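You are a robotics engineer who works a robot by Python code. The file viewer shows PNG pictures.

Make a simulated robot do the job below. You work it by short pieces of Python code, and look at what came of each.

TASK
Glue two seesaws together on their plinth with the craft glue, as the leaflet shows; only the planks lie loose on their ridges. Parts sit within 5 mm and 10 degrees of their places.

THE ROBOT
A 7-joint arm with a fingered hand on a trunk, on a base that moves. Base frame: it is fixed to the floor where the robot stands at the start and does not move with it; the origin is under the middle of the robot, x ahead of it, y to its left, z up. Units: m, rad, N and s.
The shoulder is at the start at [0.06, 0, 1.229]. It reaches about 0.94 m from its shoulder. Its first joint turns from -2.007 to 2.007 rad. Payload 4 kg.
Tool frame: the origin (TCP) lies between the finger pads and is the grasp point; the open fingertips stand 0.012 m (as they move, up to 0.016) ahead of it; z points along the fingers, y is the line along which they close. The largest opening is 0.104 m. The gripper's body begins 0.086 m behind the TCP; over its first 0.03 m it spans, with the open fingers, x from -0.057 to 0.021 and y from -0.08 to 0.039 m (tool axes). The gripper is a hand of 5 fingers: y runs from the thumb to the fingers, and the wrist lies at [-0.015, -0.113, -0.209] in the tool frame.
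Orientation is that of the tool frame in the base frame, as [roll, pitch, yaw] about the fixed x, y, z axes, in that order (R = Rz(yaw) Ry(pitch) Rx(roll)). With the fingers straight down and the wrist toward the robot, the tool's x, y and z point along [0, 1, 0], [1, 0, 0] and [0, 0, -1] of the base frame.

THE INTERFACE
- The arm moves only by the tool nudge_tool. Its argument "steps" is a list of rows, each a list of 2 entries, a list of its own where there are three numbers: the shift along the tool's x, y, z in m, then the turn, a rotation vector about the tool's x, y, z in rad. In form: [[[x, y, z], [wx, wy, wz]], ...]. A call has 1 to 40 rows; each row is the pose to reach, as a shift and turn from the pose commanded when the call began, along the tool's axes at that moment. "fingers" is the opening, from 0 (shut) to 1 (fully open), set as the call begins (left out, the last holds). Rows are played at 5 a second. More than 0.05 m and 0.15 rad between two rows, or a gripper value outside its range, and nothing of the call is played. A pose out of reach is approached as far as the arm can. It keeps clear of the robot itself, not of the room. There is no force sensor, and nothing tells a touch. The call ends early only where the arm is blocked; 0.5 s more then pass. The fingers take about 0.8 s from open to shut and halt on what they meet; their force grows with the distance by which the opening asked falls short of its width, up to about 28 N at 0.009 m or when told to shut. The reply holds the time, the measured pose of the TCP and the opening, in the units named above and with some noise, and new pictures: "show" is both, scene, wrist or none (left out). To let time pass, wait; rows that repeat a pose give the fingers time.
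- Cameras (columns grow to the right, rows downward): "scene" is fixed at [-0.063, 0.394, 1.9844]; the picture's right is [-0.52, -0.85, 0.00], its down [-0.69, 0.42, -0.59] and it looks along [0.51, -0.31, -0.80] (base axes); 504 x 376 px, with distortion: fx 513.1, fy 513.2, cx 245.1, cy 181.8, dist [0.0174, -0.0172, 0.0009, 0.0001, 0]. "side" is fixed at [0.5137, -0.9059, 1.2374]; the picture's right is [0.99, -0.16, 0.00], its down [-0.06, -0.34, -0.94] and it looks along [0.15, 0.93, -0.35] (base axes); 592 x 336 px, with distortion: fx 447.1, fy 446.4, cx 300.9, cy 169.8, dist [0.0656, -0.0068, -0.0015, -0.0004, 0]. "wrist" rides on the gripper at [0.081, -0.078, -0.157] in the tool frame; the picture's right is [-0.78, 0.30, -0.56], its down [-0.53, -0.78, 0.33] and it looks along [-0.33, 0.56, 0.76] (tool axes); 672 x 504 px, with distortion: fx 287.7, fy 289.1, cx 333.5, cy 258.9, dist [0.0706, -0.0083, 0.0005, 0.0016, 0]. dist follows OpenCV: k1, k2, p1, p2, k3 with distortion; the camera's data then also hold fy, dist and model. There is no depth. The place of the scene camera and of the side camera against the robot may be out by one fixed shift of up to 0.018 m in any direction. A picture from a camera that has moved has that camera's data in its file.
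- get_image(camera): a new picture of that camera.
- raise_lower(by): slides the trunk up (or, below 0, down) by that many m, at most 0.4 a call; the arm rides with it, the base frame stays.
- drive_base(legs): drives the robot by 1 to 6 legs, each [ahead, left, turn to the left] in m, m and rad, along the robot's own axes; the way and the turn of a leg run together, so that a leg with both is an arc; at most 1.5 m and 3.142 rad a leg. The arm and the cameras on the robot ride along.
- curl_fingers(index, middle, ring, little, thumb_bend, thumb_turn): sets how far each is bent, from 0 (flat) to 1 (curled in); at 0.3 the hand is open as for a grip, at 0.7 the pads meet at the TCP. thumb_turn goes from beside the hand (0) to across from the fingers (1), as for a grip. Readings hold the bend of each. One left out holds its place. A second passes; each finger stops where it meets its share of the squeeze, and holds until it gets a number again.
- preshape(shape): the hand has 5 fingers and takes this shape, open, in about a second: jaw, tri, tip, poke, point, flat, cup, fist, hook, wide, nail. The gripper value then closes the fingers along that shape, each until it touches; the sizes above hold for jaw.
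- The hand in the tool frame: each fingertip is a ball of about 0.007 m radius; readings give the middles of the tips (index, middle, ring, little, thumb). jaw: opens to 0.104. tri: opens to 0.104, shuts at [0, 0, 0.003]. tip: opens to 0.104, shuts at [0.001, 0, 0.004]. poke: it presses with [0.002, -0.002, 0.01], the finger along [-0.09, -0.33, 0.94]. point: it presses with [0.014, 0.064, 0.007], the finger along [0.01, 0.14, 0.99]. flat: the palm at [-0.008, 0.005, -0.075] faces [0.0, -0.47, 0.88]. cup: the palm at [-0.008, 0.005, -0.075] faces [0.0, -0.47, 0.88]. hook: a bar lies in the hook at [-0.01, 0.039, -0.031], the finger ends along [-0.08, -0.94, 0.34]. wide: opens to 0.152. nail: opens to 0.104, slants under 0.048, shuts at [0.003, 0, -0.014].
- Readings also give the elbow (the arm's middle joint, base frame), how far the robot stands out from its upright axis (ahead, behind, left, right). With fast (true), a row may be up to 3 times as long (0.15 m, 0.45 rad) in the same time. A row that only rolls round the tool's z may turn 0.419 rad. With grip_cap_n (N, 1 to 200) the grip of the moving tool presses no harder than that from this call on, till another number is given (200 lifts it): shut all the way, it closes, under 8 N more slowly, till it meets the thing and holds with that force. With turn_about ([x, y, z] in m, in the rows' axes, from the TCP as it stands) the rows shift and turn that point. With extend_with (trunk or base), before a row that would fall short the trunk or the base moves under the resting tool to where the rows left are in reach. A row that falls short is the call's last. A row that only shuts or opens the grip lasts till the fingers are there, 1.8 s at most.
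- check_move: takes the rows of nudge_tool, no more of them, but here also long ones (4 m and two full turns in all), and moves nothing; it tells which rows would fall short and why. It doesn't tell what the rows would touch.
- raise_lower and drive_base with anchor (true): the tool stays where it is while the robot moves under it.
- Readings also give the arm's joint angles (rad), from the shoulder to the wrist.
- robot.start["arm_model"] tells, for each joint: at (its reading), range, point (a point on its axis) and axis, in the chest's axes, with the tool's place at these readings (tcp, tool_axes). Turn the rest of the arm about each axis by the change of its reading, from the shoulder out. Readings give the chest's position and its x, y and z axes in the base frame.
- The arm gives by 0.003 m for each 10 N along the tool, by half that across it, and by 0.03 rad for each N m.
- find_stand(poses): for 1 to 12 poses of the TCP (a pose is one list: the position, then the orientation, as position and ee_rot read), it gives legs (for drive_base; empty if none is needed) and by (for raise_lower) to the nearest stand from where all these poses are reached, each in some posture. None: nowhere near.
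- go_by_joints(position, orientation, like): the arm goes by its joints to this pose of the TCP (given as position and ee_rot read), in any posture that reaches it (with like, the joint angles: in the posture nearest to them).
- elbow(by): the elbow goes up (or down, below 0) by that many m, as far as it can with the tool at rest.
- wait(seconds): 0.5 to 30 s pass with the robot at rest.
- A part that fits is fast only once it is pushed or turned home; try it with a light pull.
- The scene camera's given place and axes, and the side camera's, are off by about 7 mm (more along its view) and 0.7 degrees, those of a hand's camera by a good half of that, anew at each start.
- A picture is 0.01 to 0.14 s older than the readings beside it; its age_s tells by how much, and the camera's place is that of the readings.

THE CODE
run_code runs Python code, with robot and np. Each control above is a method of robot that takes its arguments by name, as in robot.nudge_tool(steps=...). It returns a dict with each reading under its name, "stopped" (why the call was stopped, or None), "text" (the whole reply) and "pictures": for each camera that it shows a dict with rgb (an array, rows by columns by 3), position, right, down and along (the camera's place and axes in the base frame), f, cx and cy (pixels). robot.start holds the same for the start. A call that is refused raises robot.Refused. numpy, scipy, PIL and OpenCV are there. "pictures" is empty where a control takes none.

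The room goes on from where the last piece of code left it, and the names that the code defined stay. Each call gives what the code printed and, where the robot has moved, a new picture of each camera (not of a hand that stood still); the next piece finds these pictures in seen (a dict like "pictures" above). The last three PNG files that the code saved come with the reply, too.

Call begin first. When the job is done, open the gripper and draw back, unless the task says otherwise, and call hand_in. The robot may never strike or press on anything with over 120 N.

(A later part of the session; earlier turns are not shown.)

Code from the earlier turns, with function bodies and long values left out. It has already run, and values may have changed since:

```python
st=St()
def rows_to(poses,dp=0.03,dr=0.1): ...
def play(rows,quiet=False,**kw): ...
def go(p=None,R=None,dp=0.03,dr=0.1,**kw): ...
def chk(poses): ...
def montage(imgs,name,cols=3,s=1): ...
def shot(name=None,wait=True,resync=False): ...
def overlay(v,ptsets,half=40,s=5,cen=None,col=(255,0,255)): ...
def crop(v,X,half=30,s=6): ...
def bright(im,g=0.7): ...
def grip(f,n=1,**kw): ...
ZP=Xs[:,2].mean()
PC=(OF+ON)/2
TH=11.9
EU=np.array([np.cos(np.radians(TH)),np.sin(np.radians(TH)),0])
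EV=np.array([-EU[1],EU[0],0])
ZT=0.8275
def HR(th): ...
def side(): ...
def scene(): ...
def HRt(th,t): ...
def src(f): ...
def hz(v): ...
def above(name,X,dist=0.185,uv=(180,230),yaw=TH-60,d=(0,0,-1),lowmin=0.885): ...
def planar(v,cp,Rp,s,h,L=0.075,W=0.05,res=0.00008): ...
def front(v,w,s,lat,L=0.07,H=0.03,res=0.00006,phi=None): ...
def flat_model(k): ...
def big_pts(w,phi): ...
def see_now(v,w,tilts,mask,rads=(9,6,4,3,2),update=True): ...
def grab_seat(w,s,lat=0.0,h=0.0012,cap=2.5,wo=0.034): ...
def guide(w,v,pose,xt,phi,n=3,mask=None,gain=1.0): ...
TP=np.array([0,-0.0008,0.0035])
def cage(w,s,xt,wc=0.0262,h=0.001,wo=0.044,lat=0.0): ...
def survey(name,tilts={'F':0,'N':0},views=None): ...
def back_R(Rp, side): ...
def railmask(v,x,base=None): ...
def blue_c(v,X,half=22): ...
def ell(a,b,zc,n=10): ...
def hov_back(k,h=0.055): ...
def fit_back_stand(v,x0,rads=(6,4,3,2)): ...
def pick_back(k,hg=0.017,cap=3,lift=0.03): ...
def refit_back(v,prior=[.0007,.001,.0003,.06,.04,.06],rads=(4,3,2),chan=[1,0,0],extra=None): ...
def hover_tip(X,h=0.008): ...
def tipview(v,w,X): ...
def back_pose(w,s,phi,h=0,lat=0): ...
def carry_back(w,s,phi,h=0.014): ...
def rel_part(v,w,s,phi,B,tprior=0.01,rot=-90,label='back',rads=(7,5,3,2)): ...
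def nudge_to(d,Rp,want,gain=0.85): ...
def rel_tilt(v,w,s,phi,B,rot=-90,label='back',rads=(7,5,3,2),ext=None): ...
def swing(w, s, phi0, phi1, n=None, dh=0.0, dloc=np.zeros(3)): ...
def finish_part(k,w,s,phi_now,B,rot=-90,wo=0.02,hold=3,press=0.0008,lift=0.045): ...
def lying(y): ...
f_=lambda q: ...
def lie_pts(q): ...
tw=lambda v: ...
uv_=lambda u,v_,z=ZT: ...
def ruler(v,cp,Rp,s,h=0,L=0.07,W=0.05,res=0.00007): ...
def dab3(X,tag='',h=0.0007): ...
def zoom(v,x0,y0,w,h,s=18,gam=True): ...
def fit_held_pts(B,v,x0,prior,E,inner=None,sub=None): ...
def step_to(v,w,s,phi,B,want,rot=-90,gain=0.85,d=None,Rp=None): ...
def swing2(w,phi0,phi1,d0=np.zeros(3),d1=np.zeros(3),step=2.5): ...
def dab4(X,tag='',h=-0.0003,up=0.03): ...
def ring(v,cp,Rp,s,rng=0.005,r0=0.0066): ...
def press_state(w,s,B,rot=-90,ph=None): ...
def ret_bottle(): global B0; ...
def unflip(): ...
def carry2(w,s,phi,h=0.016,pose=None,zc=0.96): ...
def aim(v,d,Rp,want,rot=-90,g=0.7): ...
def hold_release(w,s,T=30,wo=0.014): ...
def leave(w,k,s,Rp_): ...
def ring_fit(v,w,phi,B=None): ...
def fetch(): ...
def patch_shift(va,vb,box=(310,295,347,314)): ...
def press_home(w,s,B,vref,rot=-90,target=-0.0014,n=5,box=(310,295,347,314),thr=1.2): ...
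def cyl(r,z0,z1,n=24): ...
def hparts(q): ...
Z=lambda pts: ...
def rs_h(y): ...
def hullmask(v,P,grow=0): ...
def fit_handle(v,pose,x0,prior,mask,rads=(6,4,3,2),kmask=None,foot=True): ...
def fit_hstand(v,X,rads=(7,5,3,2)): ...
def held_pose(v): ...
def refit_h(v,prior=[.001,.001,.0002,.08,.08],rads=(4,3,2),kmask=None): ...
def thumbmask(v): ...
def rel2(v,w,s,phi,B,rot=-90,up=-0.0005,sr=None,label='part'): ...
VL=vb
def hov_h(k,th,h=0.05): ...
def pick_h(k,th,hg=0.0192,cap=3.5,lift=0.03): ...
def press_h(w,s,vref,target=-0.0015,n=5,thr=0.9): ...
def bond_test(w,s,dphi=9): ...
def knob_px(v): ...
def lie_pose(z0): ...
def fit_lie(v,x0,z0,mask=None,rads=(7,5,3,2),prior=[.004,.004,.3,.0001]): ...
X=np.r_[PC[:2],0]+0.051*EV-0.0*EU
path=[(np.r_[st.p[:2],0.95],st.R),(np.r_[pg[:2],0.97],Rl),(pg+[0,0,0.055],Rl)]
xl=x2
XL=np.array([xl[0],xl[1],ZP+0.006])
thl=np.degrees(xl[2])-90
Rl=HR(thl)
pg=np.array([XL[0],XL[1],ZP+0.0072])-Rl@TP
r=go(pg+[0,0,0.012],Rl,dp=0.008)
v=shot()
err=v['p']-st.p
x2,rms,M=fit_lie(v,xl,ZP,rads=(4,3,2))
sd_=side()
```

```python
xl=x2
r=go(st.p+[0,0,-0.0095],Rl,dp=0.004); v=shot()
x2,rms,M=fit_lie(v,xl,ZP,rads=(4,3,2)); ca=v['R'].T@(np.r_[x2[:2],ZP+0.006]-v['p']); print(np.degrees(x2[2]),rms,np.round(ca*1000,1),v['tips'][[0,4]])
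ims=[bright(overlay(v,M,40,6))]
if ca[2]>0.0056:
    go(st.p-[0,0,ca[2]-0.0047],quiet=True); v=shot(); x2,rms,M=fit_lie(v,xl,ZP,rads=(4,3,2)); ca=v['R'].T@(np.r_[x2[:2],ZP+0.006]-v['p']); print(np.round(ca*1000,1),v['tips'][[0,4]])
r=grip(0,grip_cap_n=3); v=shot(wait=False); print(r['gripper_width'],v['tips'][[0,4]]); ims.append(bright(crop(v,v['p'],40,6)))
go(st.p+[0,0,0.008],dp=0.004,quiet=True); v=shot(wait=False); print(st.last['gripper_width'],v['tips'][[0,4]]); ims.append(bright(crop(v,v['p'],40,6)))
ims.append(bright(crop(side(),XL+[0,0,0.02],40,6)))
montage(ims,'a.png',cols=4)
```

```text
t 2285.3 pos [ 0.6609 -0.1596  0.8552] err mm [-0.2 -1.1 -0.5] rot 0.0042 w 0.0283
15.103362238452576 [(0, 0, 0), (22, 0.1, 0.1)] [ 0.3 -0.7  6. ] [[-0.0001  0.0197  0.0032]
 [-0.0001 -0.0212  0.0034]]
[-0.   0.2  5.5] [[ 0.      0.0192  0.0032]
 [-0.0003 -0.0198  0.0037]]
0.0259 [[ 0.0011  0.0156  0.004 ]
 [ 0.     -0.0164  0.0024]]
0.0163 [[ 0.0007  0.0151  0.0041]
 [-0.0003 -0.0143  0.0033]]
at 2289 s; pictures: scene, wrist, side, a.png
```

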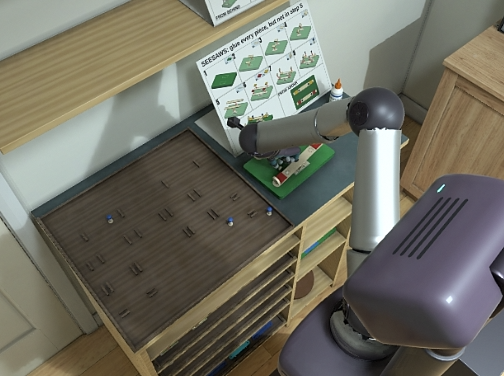

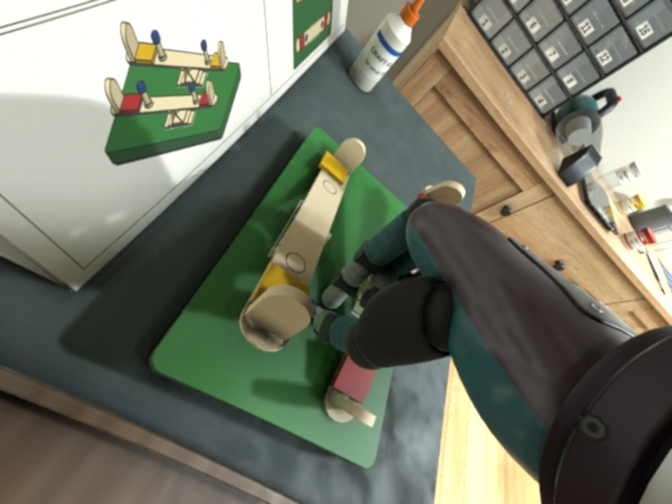

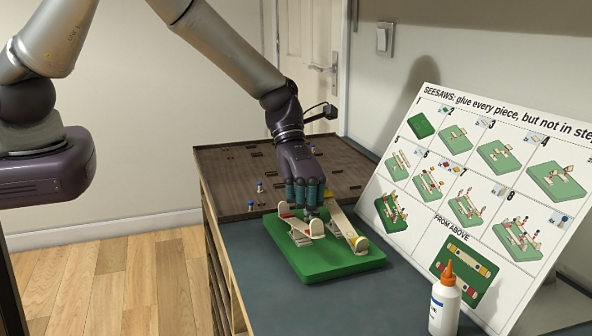

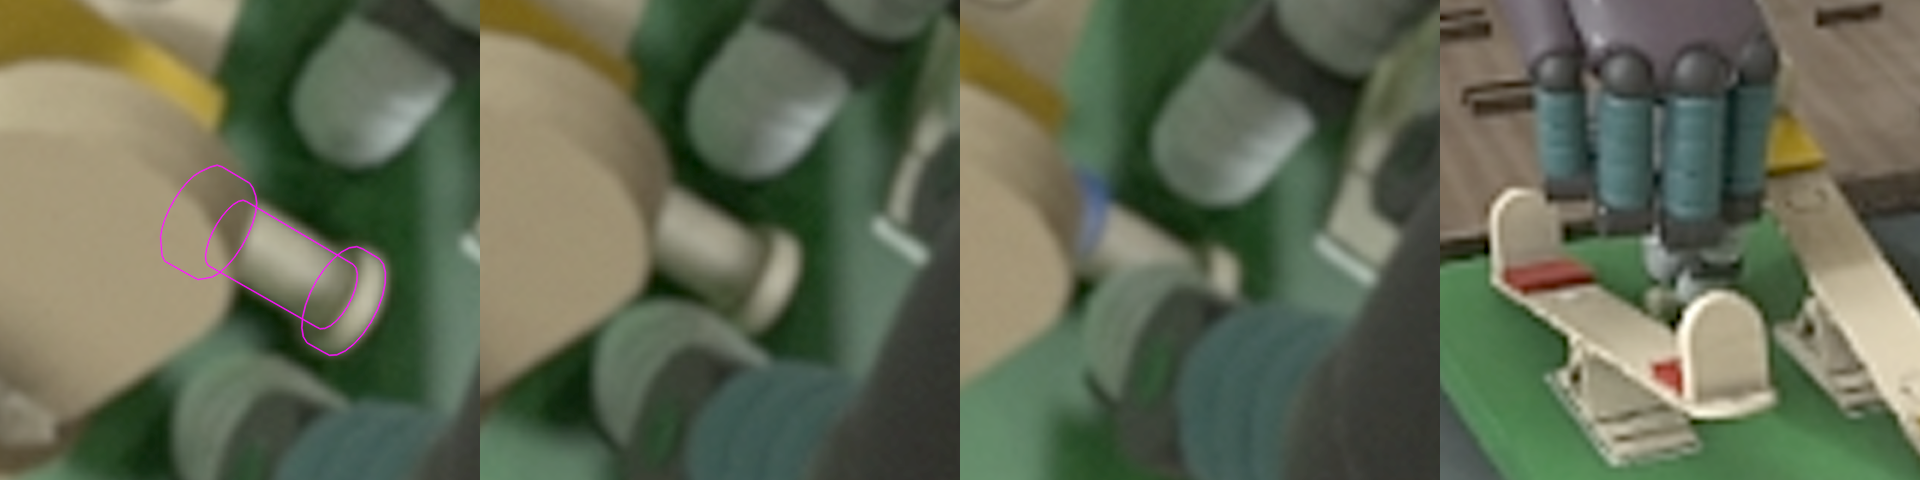

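```python
r=grip(0.0115/0.104,grip_cap_n=4); v=shot(); print(v['tips'][[0,4]])
x2,rms,M=fit_lie(v,x2,ZP,rads=(4,3,2)); ca=v['R'].T@(np.r_[x2[:2],ZP+0.006]-v['p']); print(np.degrees(x2[2]),rms,np.round(ca*1000,1),np.round((x2-xl)[:2]*1000,1))
ims=[bright(overlay(v,M,40,6))]
mid=v['tips'][[0,4]].mean(0); ca=v['R'].T@(np.r_[xl[:2],ZP+0.006]-v['p']); print(np.round(ca*1000,1),mid)
e=ca-np.array([mid[0],mid[1],0.0075]); go(st.p+v['R']@e,dp=0.003,quiet=True); v=shot()
ca=v['R'].T@(np.r_[xl[:2],ZP+0.006]-v['p']); print(np.round(ca*1000,1),v['tips'][[0,4]])
ims.append(bright(overlay(v,M,40,6)))
montage(ims,'a.png',cols=4)
```

```text
[[ 0.0012  0.0127  0.0039]
 [-0.0003 -0.0143  0.0033]]
14.40516110998757 [(10, -0.01, 0.25), (10, 0.03, 0.13)] [-1.1 -1.1 13.1] [-0.8  0.9]
[-0.5 -0.  13.1] [ 0.0004 -0.0008  0.0036]
[-0.2 -0.4  7.8] [[ 0.0012  0.0127  0.0039]
 [-0.0003 -0.0143  0.0033]]
at 2291 s; pictures: scene, wrist, side, a.png
```

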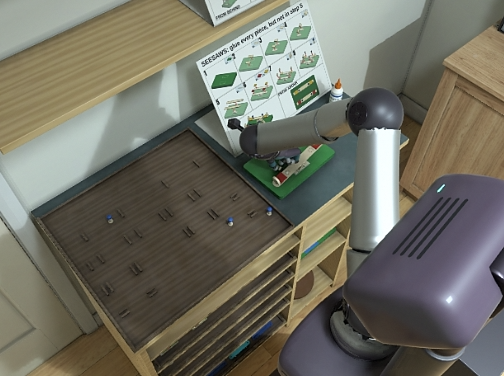

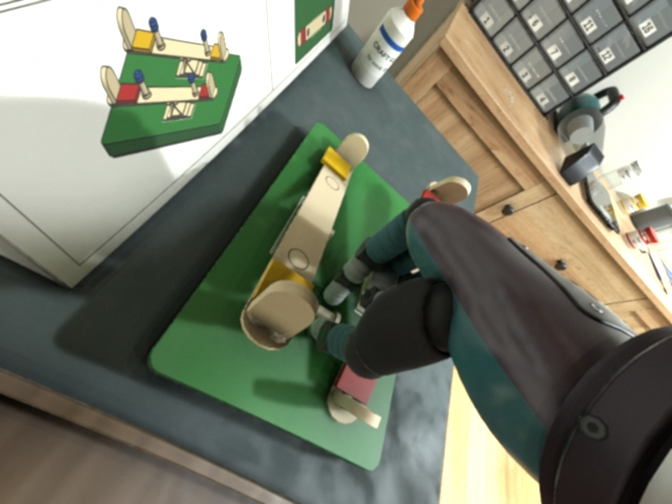

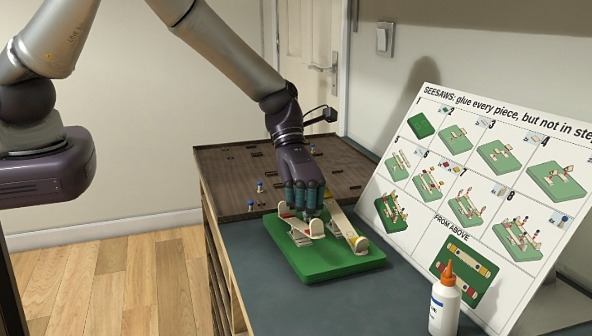

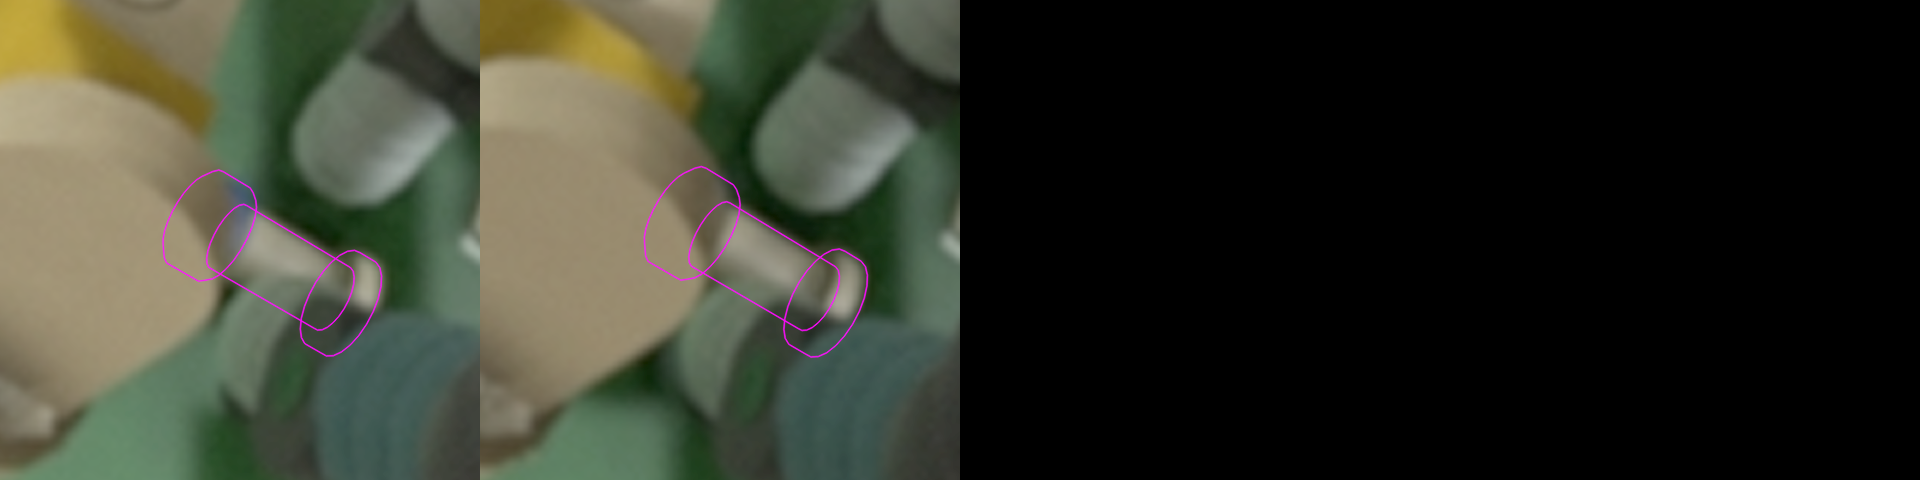

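```python
r=grip(0.008/0.104,grip_cap_n=3); v=shot(); ca=v['R'].T@(np.r_[xl[:2],ZP+0.006]-v['p']); print(np.round(ca*1000,1),v['tips'][[0,4]].ravel())
go(st.p-[0,0,ca[2]-0.0061],quiet=True); v=shot(); ca=v['R'].T@(np.r_[xl[:2],ZP+0.006]-v['p']); print(np.round(ca*1000,1),v['tips'][[0,4]].ravel())
ims=[bright(overlay(v,M,40,6))]
r=grip(0,grip_cap_n=2.5); v=shot(wait=False); ca=v['R'].T@(np.r_[xl[:2],ZP+0.006]-v['p']); print(r['gripper_width'],np.round(ca*1000,1),v['tips'][[0,4]].ravel()); ims.append(bright(crop(v,v['p'],40,6)))
go(st.p+[0,0,0.008],dp=0.004,quiet=True); v=shot(wait=False); print(st.last['gripper_width'],v['tips'][[0,4]].ravel()); ims.append(bright(crop(v,v['p'],40,6)))
ims.append(bright(crop(side(),XL+[0,0,0.02],40,6)))
montage(ims,'a.png',cols=4)
```

```text
[-0.1 -0.3  7.8] [ 0.0013  0.0115  0.0038  0.     -0.0117  0.0037]
[0.8 0.4 6.2] [ 0.0008  0.0101  0.004   0.     -0.0117  0.0037]
0.002 [0.6 0.1 6.3] [ 0.0006  0.0098  0.004  -0.0004 -0.01    0.0038]
0.002 [ 0.0006  0.0098  0.004  -0.0004 -0.01    0.0038]
at 2296 s; pictures: scene, wrist, side, a.png
```

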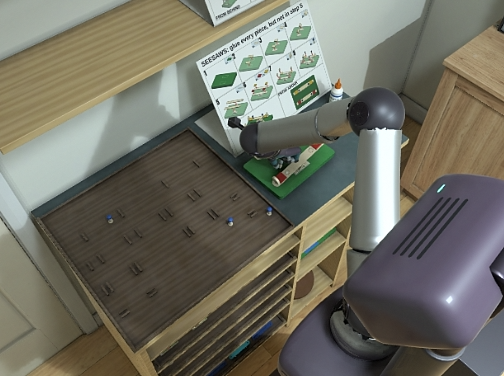

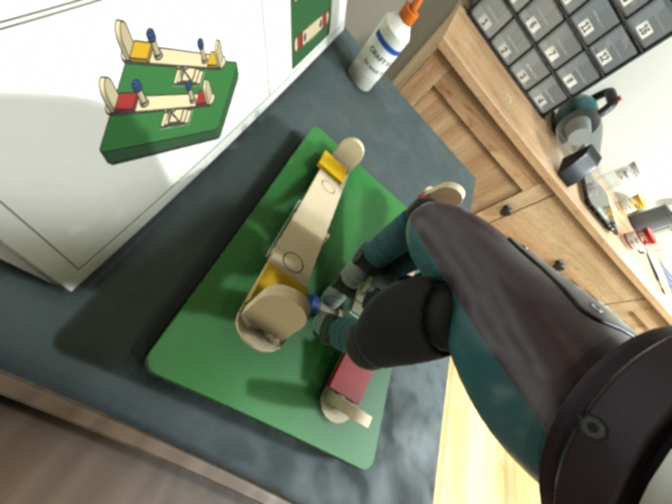

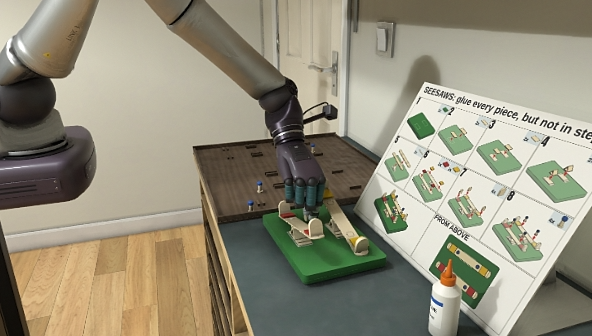

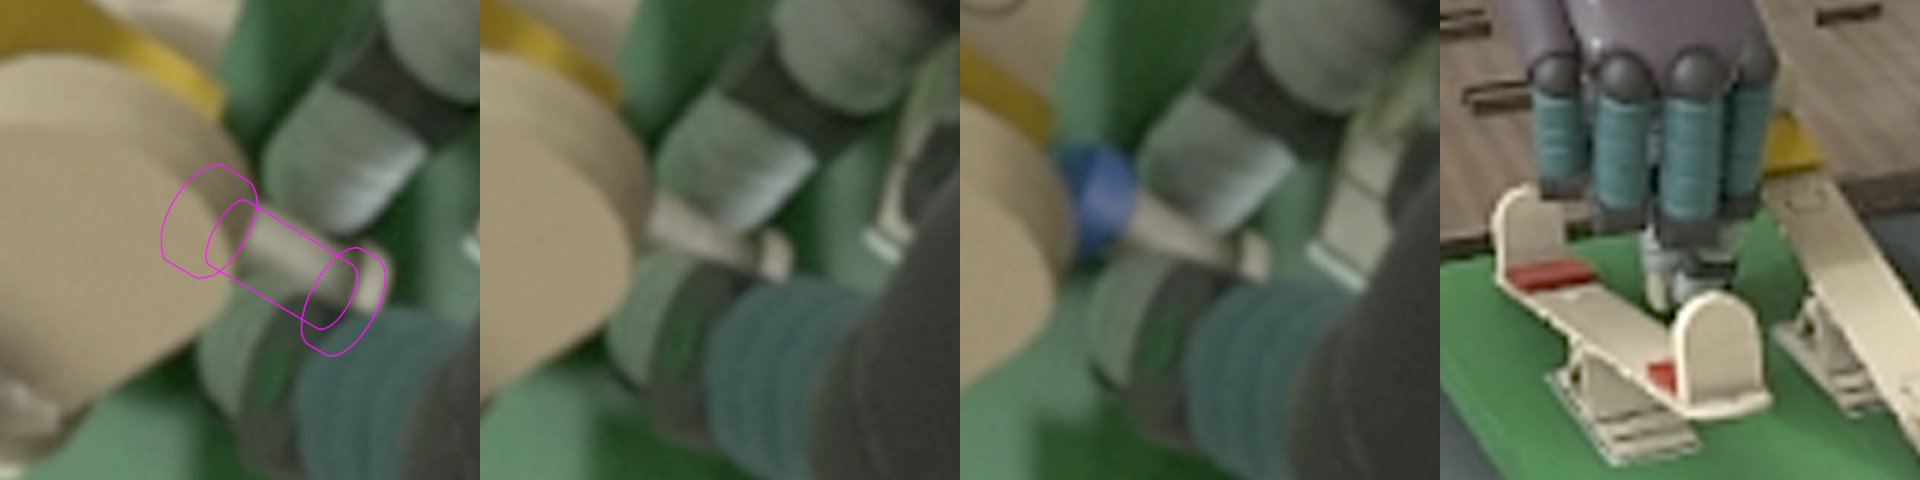

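```python
XT=uv_(0.55,0.015); print(XT)
XT=np.array([XT[0],XT[1],ZT+0.0072])
for th_ in (-50,-35,-20,-5,10):
    R_=HR(th_); path=[(np.r_[st.p[:2],0.945],st.R),(np.r_[XT[:2],0.945],R_),(XT-R_@TP,R_),(XT+[0,0,0.04],R_),(XT+[0,0,0.04],HRt(th_,-52)),(XT-HRt(th_,-52)@TP,HRt(th_,-52)),(XT+[0,0,0.02],HRt(th_,-10)),(XT+[0,0,0.003]-HRt(th_,32)@TP,HRt(th_,32))]
    print(th_,chk(path).split('\n')[0][:300])
sc_=scene()
im=overlay(sc_,[XT[None]]+[(XT+HRt(th_,-52)@[.081,-.078,-.157]-[0,0,0.04])[None] for th_ in (-50,-35,-20,-5,10)],110,4)
montage([bright(im)],'a.png',cols=1)
```

```text
[0.539  0.1103 0.8275]
-50 every row is in reach
-35 every row is in reach
-20 every row is in reach
-5 every row is in reach
10 every row is in reach
at 2296 s; pictures: scene, wrist, side, a.png
```

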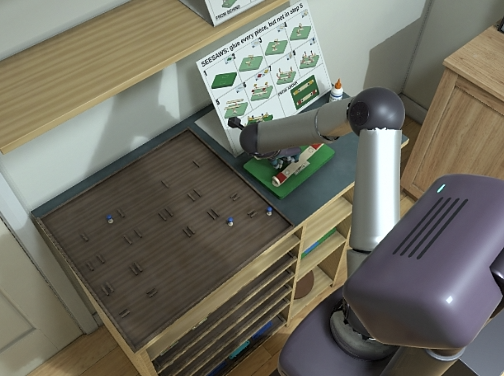

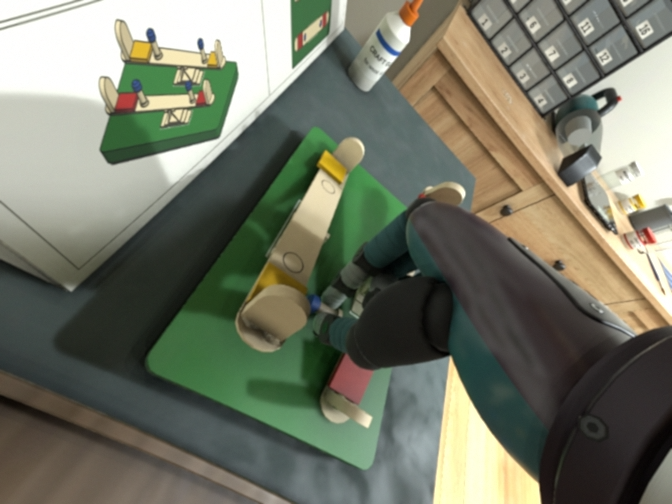

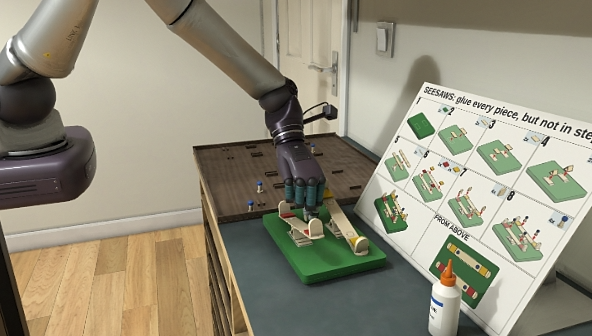

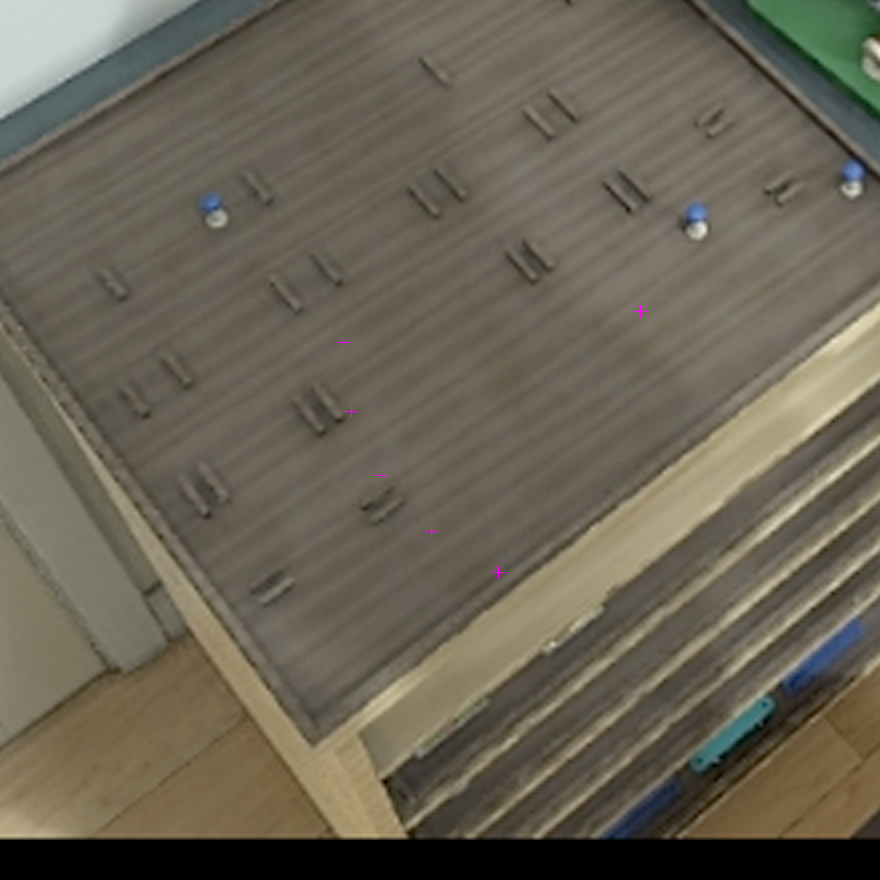

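```python
XT=uv_(0.555,0.045); XT=np.array([XT[0],XT[1],ZT+0.0062]); TH_L=-10; R_=HR(TH_L); TPH=np.array([0.0003,0,0.0055])
pd=XT-R_@TPH
rows=rows_to([(np.r_[st.p[:2],0.94],st.R)],0.025)
sp,sR=st.p,st.R; st.p,st.R=rows[-1]; rows+=rows_to([(np.r_[pd[:2],0.92],R_)],0.045,0.14); st.p,st.R=rows[-1]; rows+=rows_to([(pd+[0,0,0.012],R_)],0.025); st.p,st.R=sp,sR
print(len(rows)); r=play(rows); v=shot(wait=False); print(v['tips'][[0,4]].ravel()); err=v['p']-st.p
ims=[bright(crop(v,v['p'],40,6))]
go(pd+[0,0,0.001]-0.7*err,dp=0.005); v=shot(); print(np.round((v['p']-pd)*1000,1),v['tips'][[0,4]].ravel()); ims.append(bright(crop(v,v['p'],40,6)))
montage(ims,'a.png',cols=4)
```

```text
16
t 2300.8 pos [0.5393 0.1388 0.8493] err mm [ 0.6 -1.6 -1.9] rot 0.0066 w 0.0
[ 0.0019  0.0041  0.0037 -0.0009 -0.0065  0.0038]
t 2301.6 pos [0.5384 0.1396 0.8393] err mm [ 0.4 -1.5 -2.1] rot 0.0052 w 0.0
[-0.5 -2.2  1.7] [ 0.0019  0.0041  0.0037 -0.0009 -0.0065  0.0038]
at 2302 s; pictures: scene, wrist, side, a.png
```

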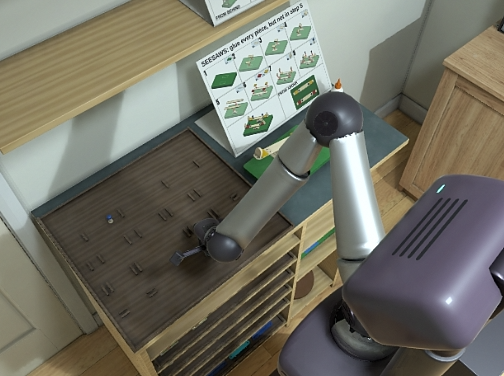

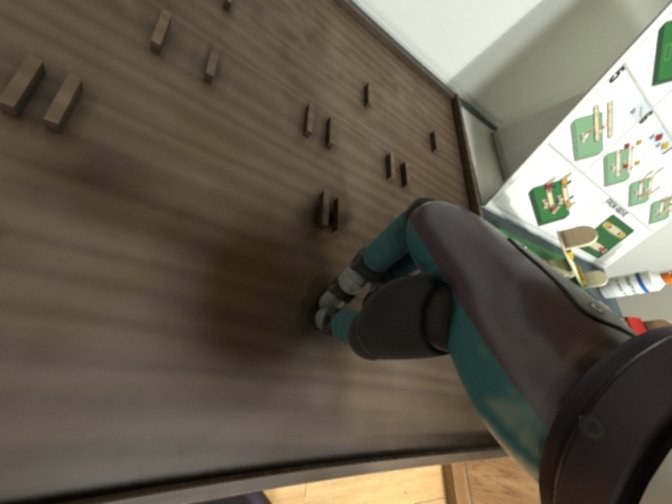

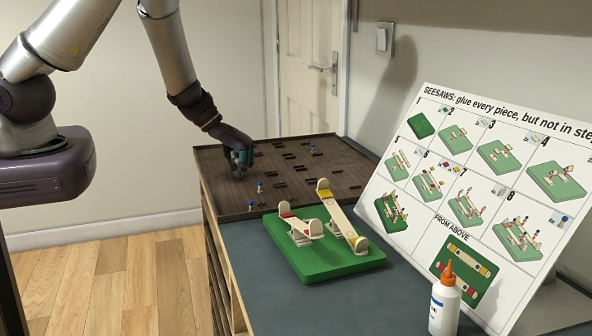

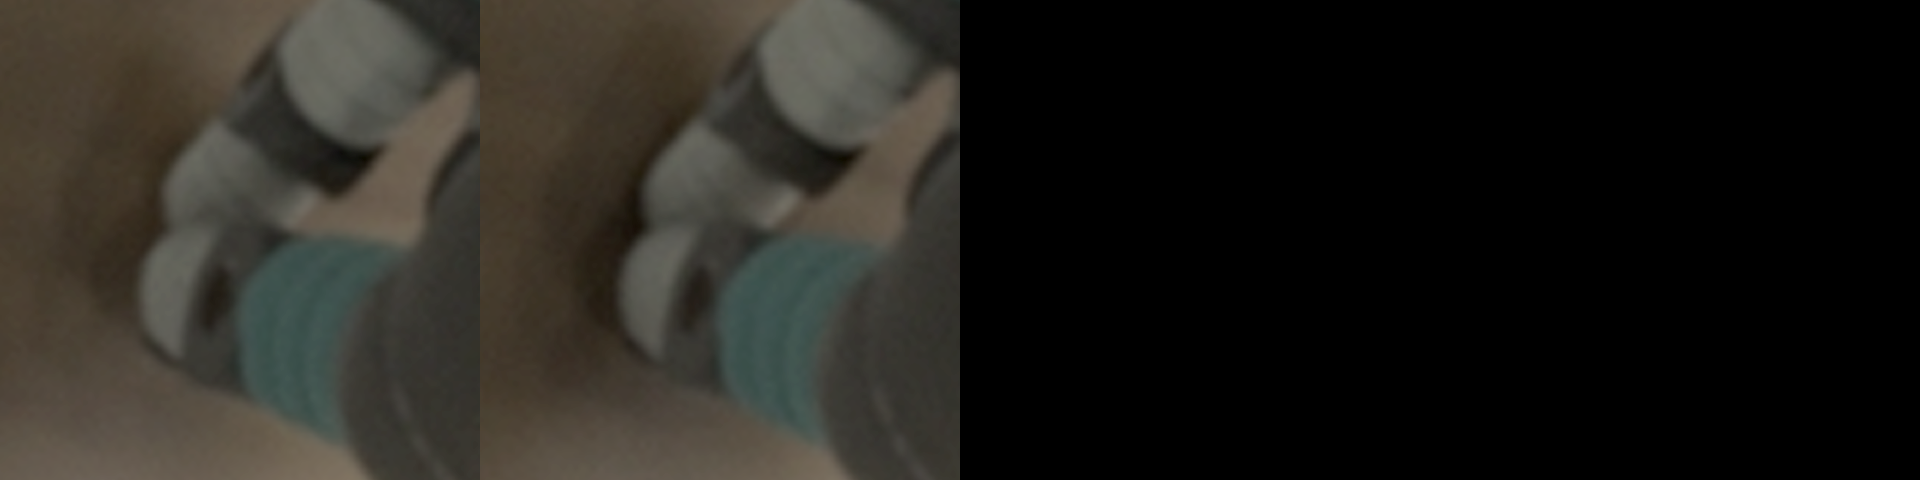

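```python
go(st.p+[0,0,0.1],dp=0.03,quiet=True); v=shot(resync=True)
sc_=scene(); sd_=side()
montage([bright(zoom(sd_,190,130,220,170,4,False)),bright(zoom(sc_,130,110,220,170,4,False))],'a.png',cols=2)
```

```text
at 2304 s; pictures: scene, wrist, side, a.png
```

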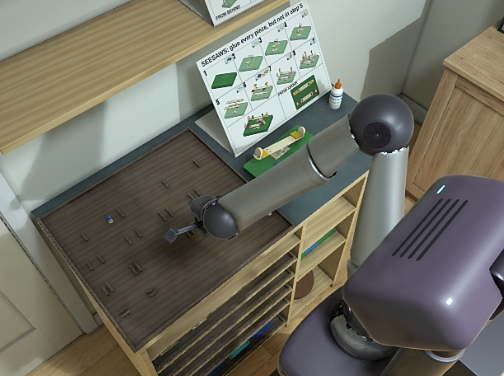

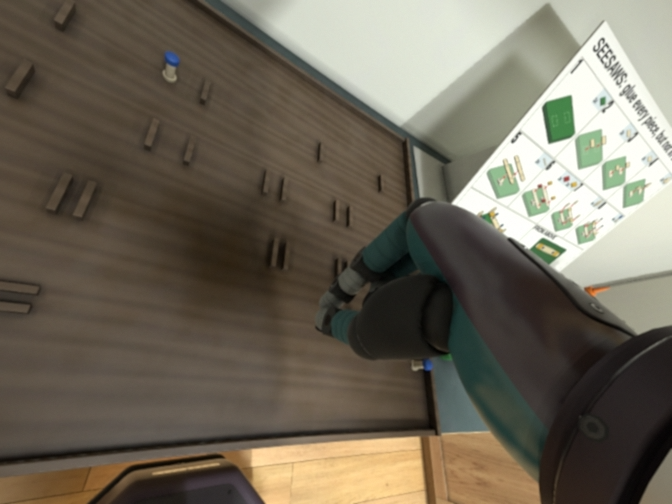

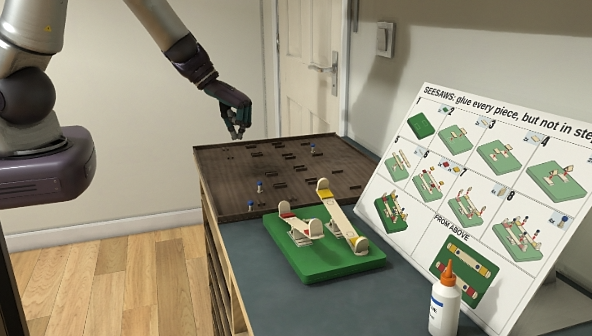

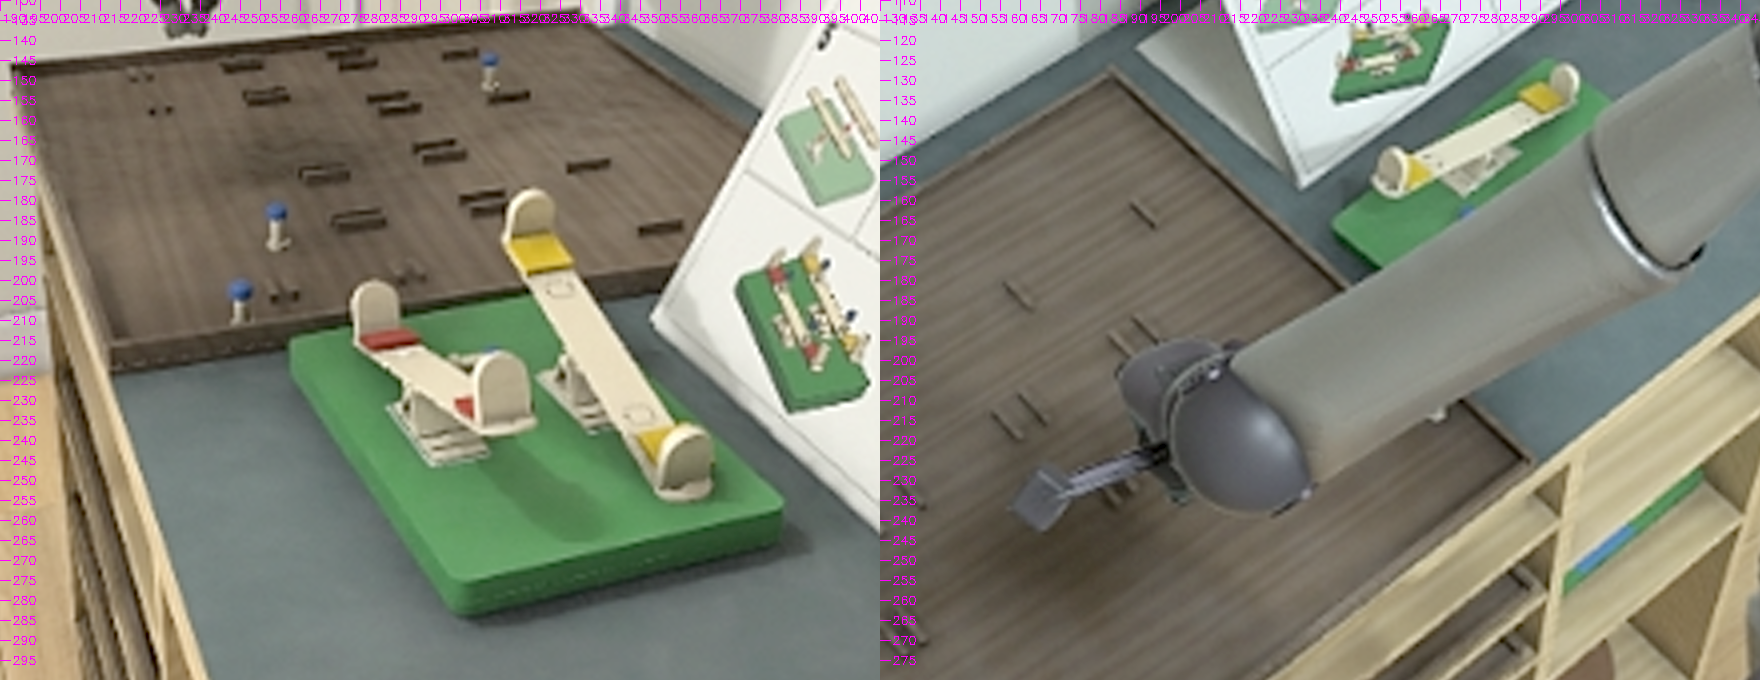

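```python
Rl=HR(-76); pg=np.array([xl[0],xl[1],ZP+0.0072])-Rl@TP
path=[(np.r_[st.p[:2],0.95],st.R),(np.r_[pg[:2],0.97],Rl),(pg+[0,0,0.055],Rl)]
print(chk(path+[(pg,Rl)]).split('\n')[0])
r=play(rows_to(path[:2],0.045,0.14),fingers=0.026/0.104,quiet=True); assert st.ok
r=go(pg+[0,0,0.055],Rl,dp=0.02); v=shot(resync=True)
m=blue_c if False else None
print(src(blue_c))
x2,rms,M=fit_lie(v,xl,ZP,rads=(9,7,5,3,2)); print(np.round((x2-xl)[:2]*1000,1),np.degrees(x2[2]),rms)
montage([bright(overlay(v,M,45,7)),bright(crop(v,XL,105,3))],'a.png',cols=3)
```

```text
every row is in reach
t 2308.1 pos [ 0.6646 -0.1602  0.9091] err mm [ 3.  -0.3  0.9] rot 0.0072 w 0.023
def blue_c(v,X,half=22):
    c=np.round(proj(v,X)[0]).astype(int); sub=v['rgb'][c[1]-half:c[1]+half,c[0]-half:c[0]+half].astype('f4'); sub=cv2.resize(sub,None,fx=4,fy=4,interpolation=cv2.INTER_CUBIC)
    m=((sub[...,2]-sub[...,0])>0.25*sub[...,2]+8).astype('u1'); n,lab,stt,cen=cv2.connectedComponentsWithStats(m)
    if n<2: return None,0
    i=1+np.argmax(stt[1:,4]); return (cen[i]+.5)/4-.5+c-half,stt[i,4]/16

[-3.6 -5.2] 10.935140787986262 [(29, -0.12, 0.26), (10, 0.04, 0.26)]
at 2309 s; pictures: scene, wrist, side, a.png
```

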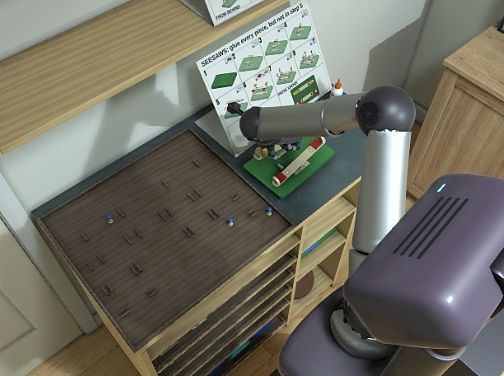

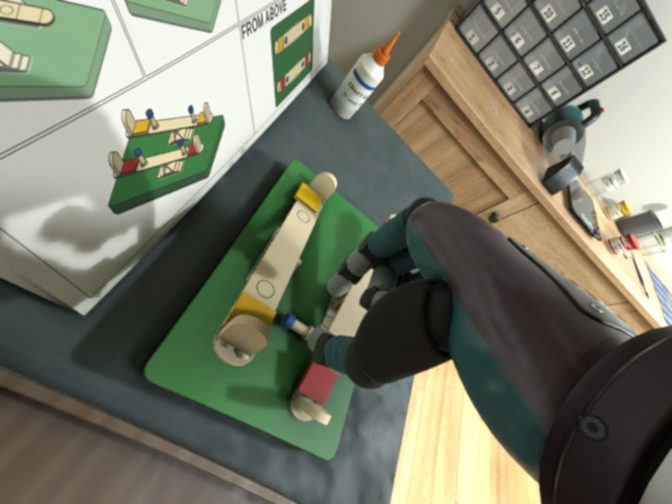

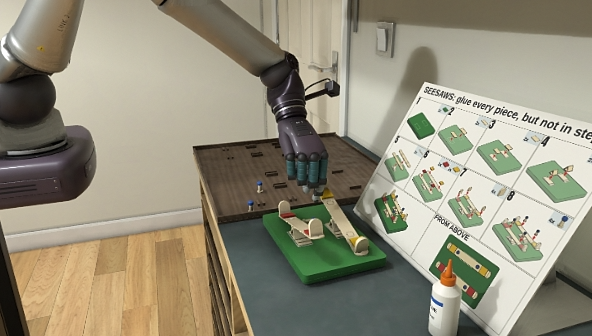

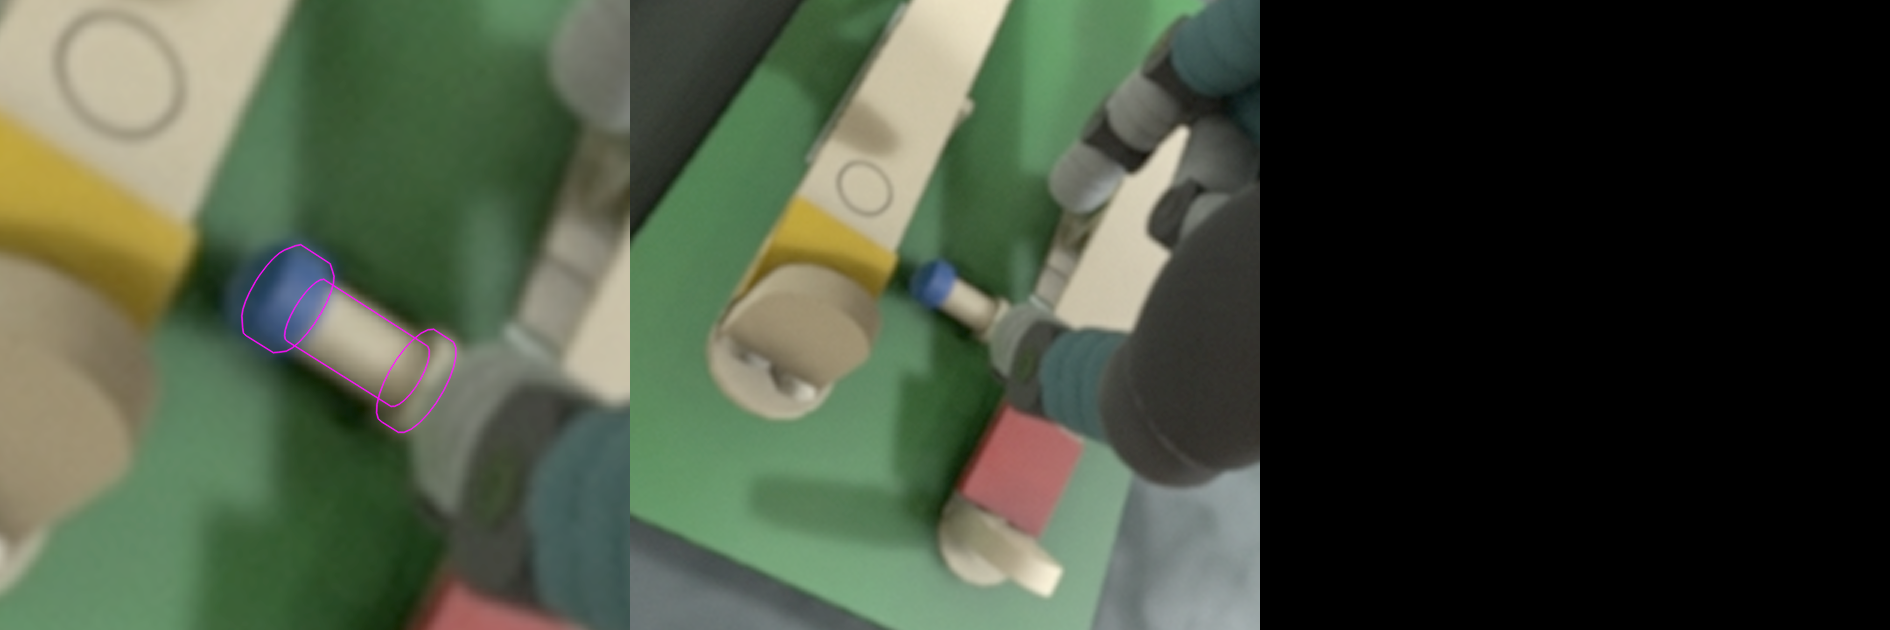

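```python
def stem_in_tool(v,x,z0): return v['R'].T@(np.r_[x[:2],z0+0.006]-v['p'])
def straddle(x,z0,R,ax=0.001,h_end=0.0012,wn=0.0075):
    # returns fitted pose; leaves the tips round the stem, h_end = tip centres over the stem's axis
    a=np.array([np.cos(x[2]),np.sin(x[2]),0.]); TM=np.array([0.0005,-0.0004,0.0037])
    C=lambda x: np.r_[x[:2],z0+0.006]+ax*a
    go(C(x)+[0,0,0.014]-R@TM,R,dp=0.008,quiet=True); v=shot(); x,rms,M=fit_lie(v,x,z0,rads=(5,3,2)); ims=[bright(overlay(v,M,40,6))]
    off=lambda v: v['p']+v['R']@TM-C(x)
    print('fit',np.degrees(x[2]).round(1),rms,np.round(off(v)*1000,1))
    grip(0.0125/0.104,grip_cap_n=3); go(st.p-off(v)+[0,0,0.0048],dp=0.004,quiet=True); v=shot(); print(np.round(off(v)*1000,1),v['tips'][[0,4]].ravel())
    grip(wn/0.104); e=off(v)-[0,0,h_end]; e[:2]*=0.7; go(st.p-e,dp=0.002,quiet=True); v=shot(); print(np.round(off(v)*1000,1),v['tips'][[0,4]].ravel())
    ims.append(bright(overlay(v,M,40,6))); return x,v,ims
xl=x2; Rl=HR(np.degrees(xl[2])-90)
xl,v,ims=straddle(xl,ZP,Rl,h_end=0.0010)
montage(ims+[bright(crop(side(),XL+[0,0,0.02],40,6))],'a.png',cols=4)
```

```text
fit 10.6 [(35, 0.2, 0.29), (18, 0.52, 0.54)] [-0.6  0.  14. ]
[-0.5  2.   3.2] [ 0.0012  0.0135  0.0046  0.0002 -0.0136  0.0027]
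[0.4 1.3 3.1] [ 0.0004  0.0088  0.0028 -0.0007 -0.0097  0.0024]
at 2317 s; pictures: scene, wrist, side, a.png
```

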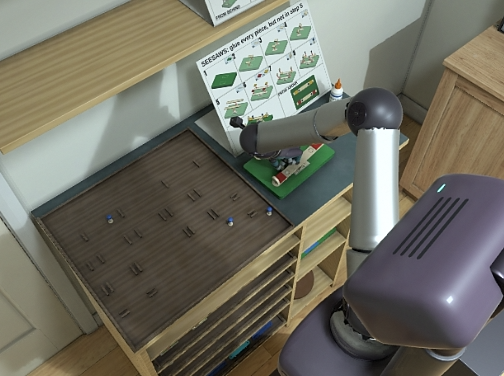

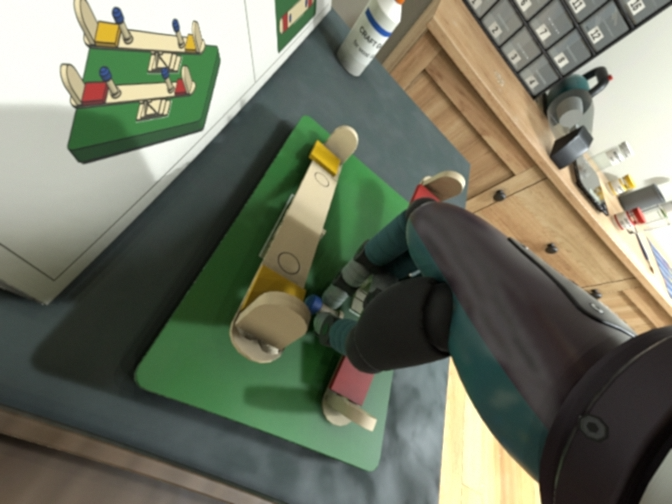

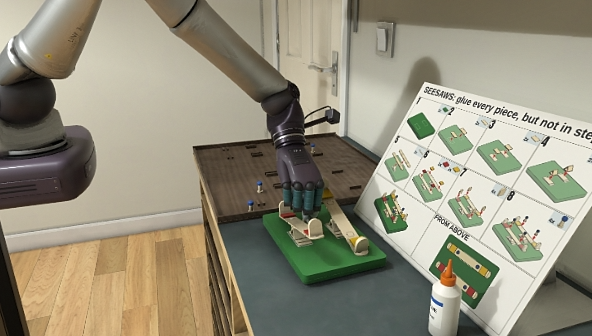

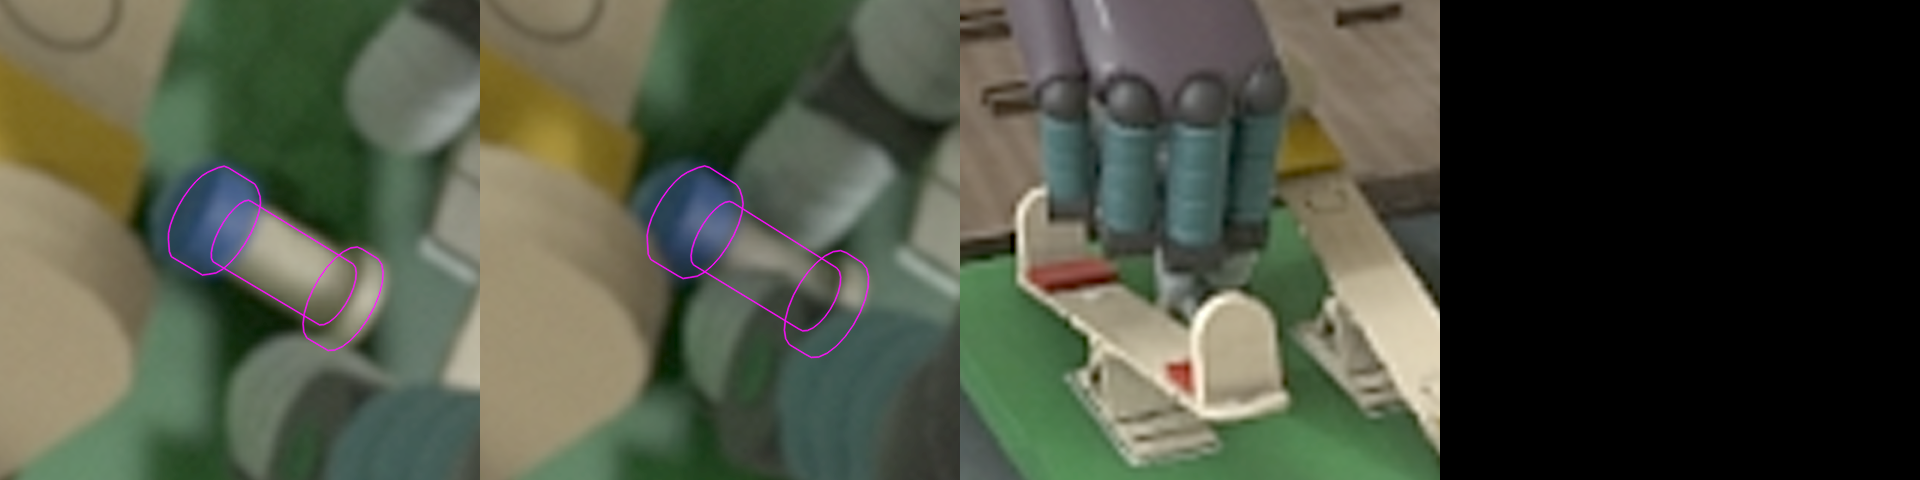

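```python
def kpx(v):
    c,a=blue_c(v,v['p']+v['R']@[0.010,0,0.005],half=20); return (np.round(c,2),round(a)) if c is not None else None
print(kpx(v),st.p-v['p'])
r=play([(st.p,st.R),(st.p+[0,0,0.003],st.R),(st.p+[0,0,0.007],st.R)],fingers=0,grip_cap_n=1,quiet=True)
ims=[]
for i in range(8):
    v=shot(wait=(i>0)); print(v['clock'],kpx(v),np.round(v['tips'][[0,4]].ravel()*1000,1),np.round((v['p'][2]-ZP)*1000,1)); ims.append(zoom(v,295,280,55,50,8))
montage(ims,'a.png',cols=4)
```

```text
(array([314.14, 302.6 ]), 208) [ 0.0015 -0.0027 -0.0006]
2318.1 (array([308.69, 303.81]), 201) [ 0.6  7.4  3.9  0.  -8.3  2.8] 17.6
2318.6 (array([307.56, 304.83]), 163) [ 1.3  5.3  4.1 -0.1 -5.1  3. ] 18.0
2319.1 (array([307.67, 304.79]), 170) [ 1.3  5.3  4.1 -0.1 -5.1  3. ] 17.9
2319.7 (array([307.53, 304.69]), 168) [ 1.3  5.3  4.1 -0.1 -5.1  3. ] 17.9
2320.2 (array([307.75, 304.75]), 170) [ 1.3  5.3  4.1 -0.1 -5.1  3. ] 17.9
2320.7 (array([307.75, 304.73]), 172) [ 1.3  5.3  4.1 -0.1 -5.1  3. ] 17.9
2321.2 (array([307.75, 304.8 ]), 174) [ 1.3  5.3  4.1 -0.1 -5.1  3. ] 17.9
2321.7 (array([307.62, 304.79]), 168) [ 1.3  5.3  4.1 -0.1 -5.1  3. ] 17.9
at 2322 s; pictures: scene, wrist, side, a.png
```

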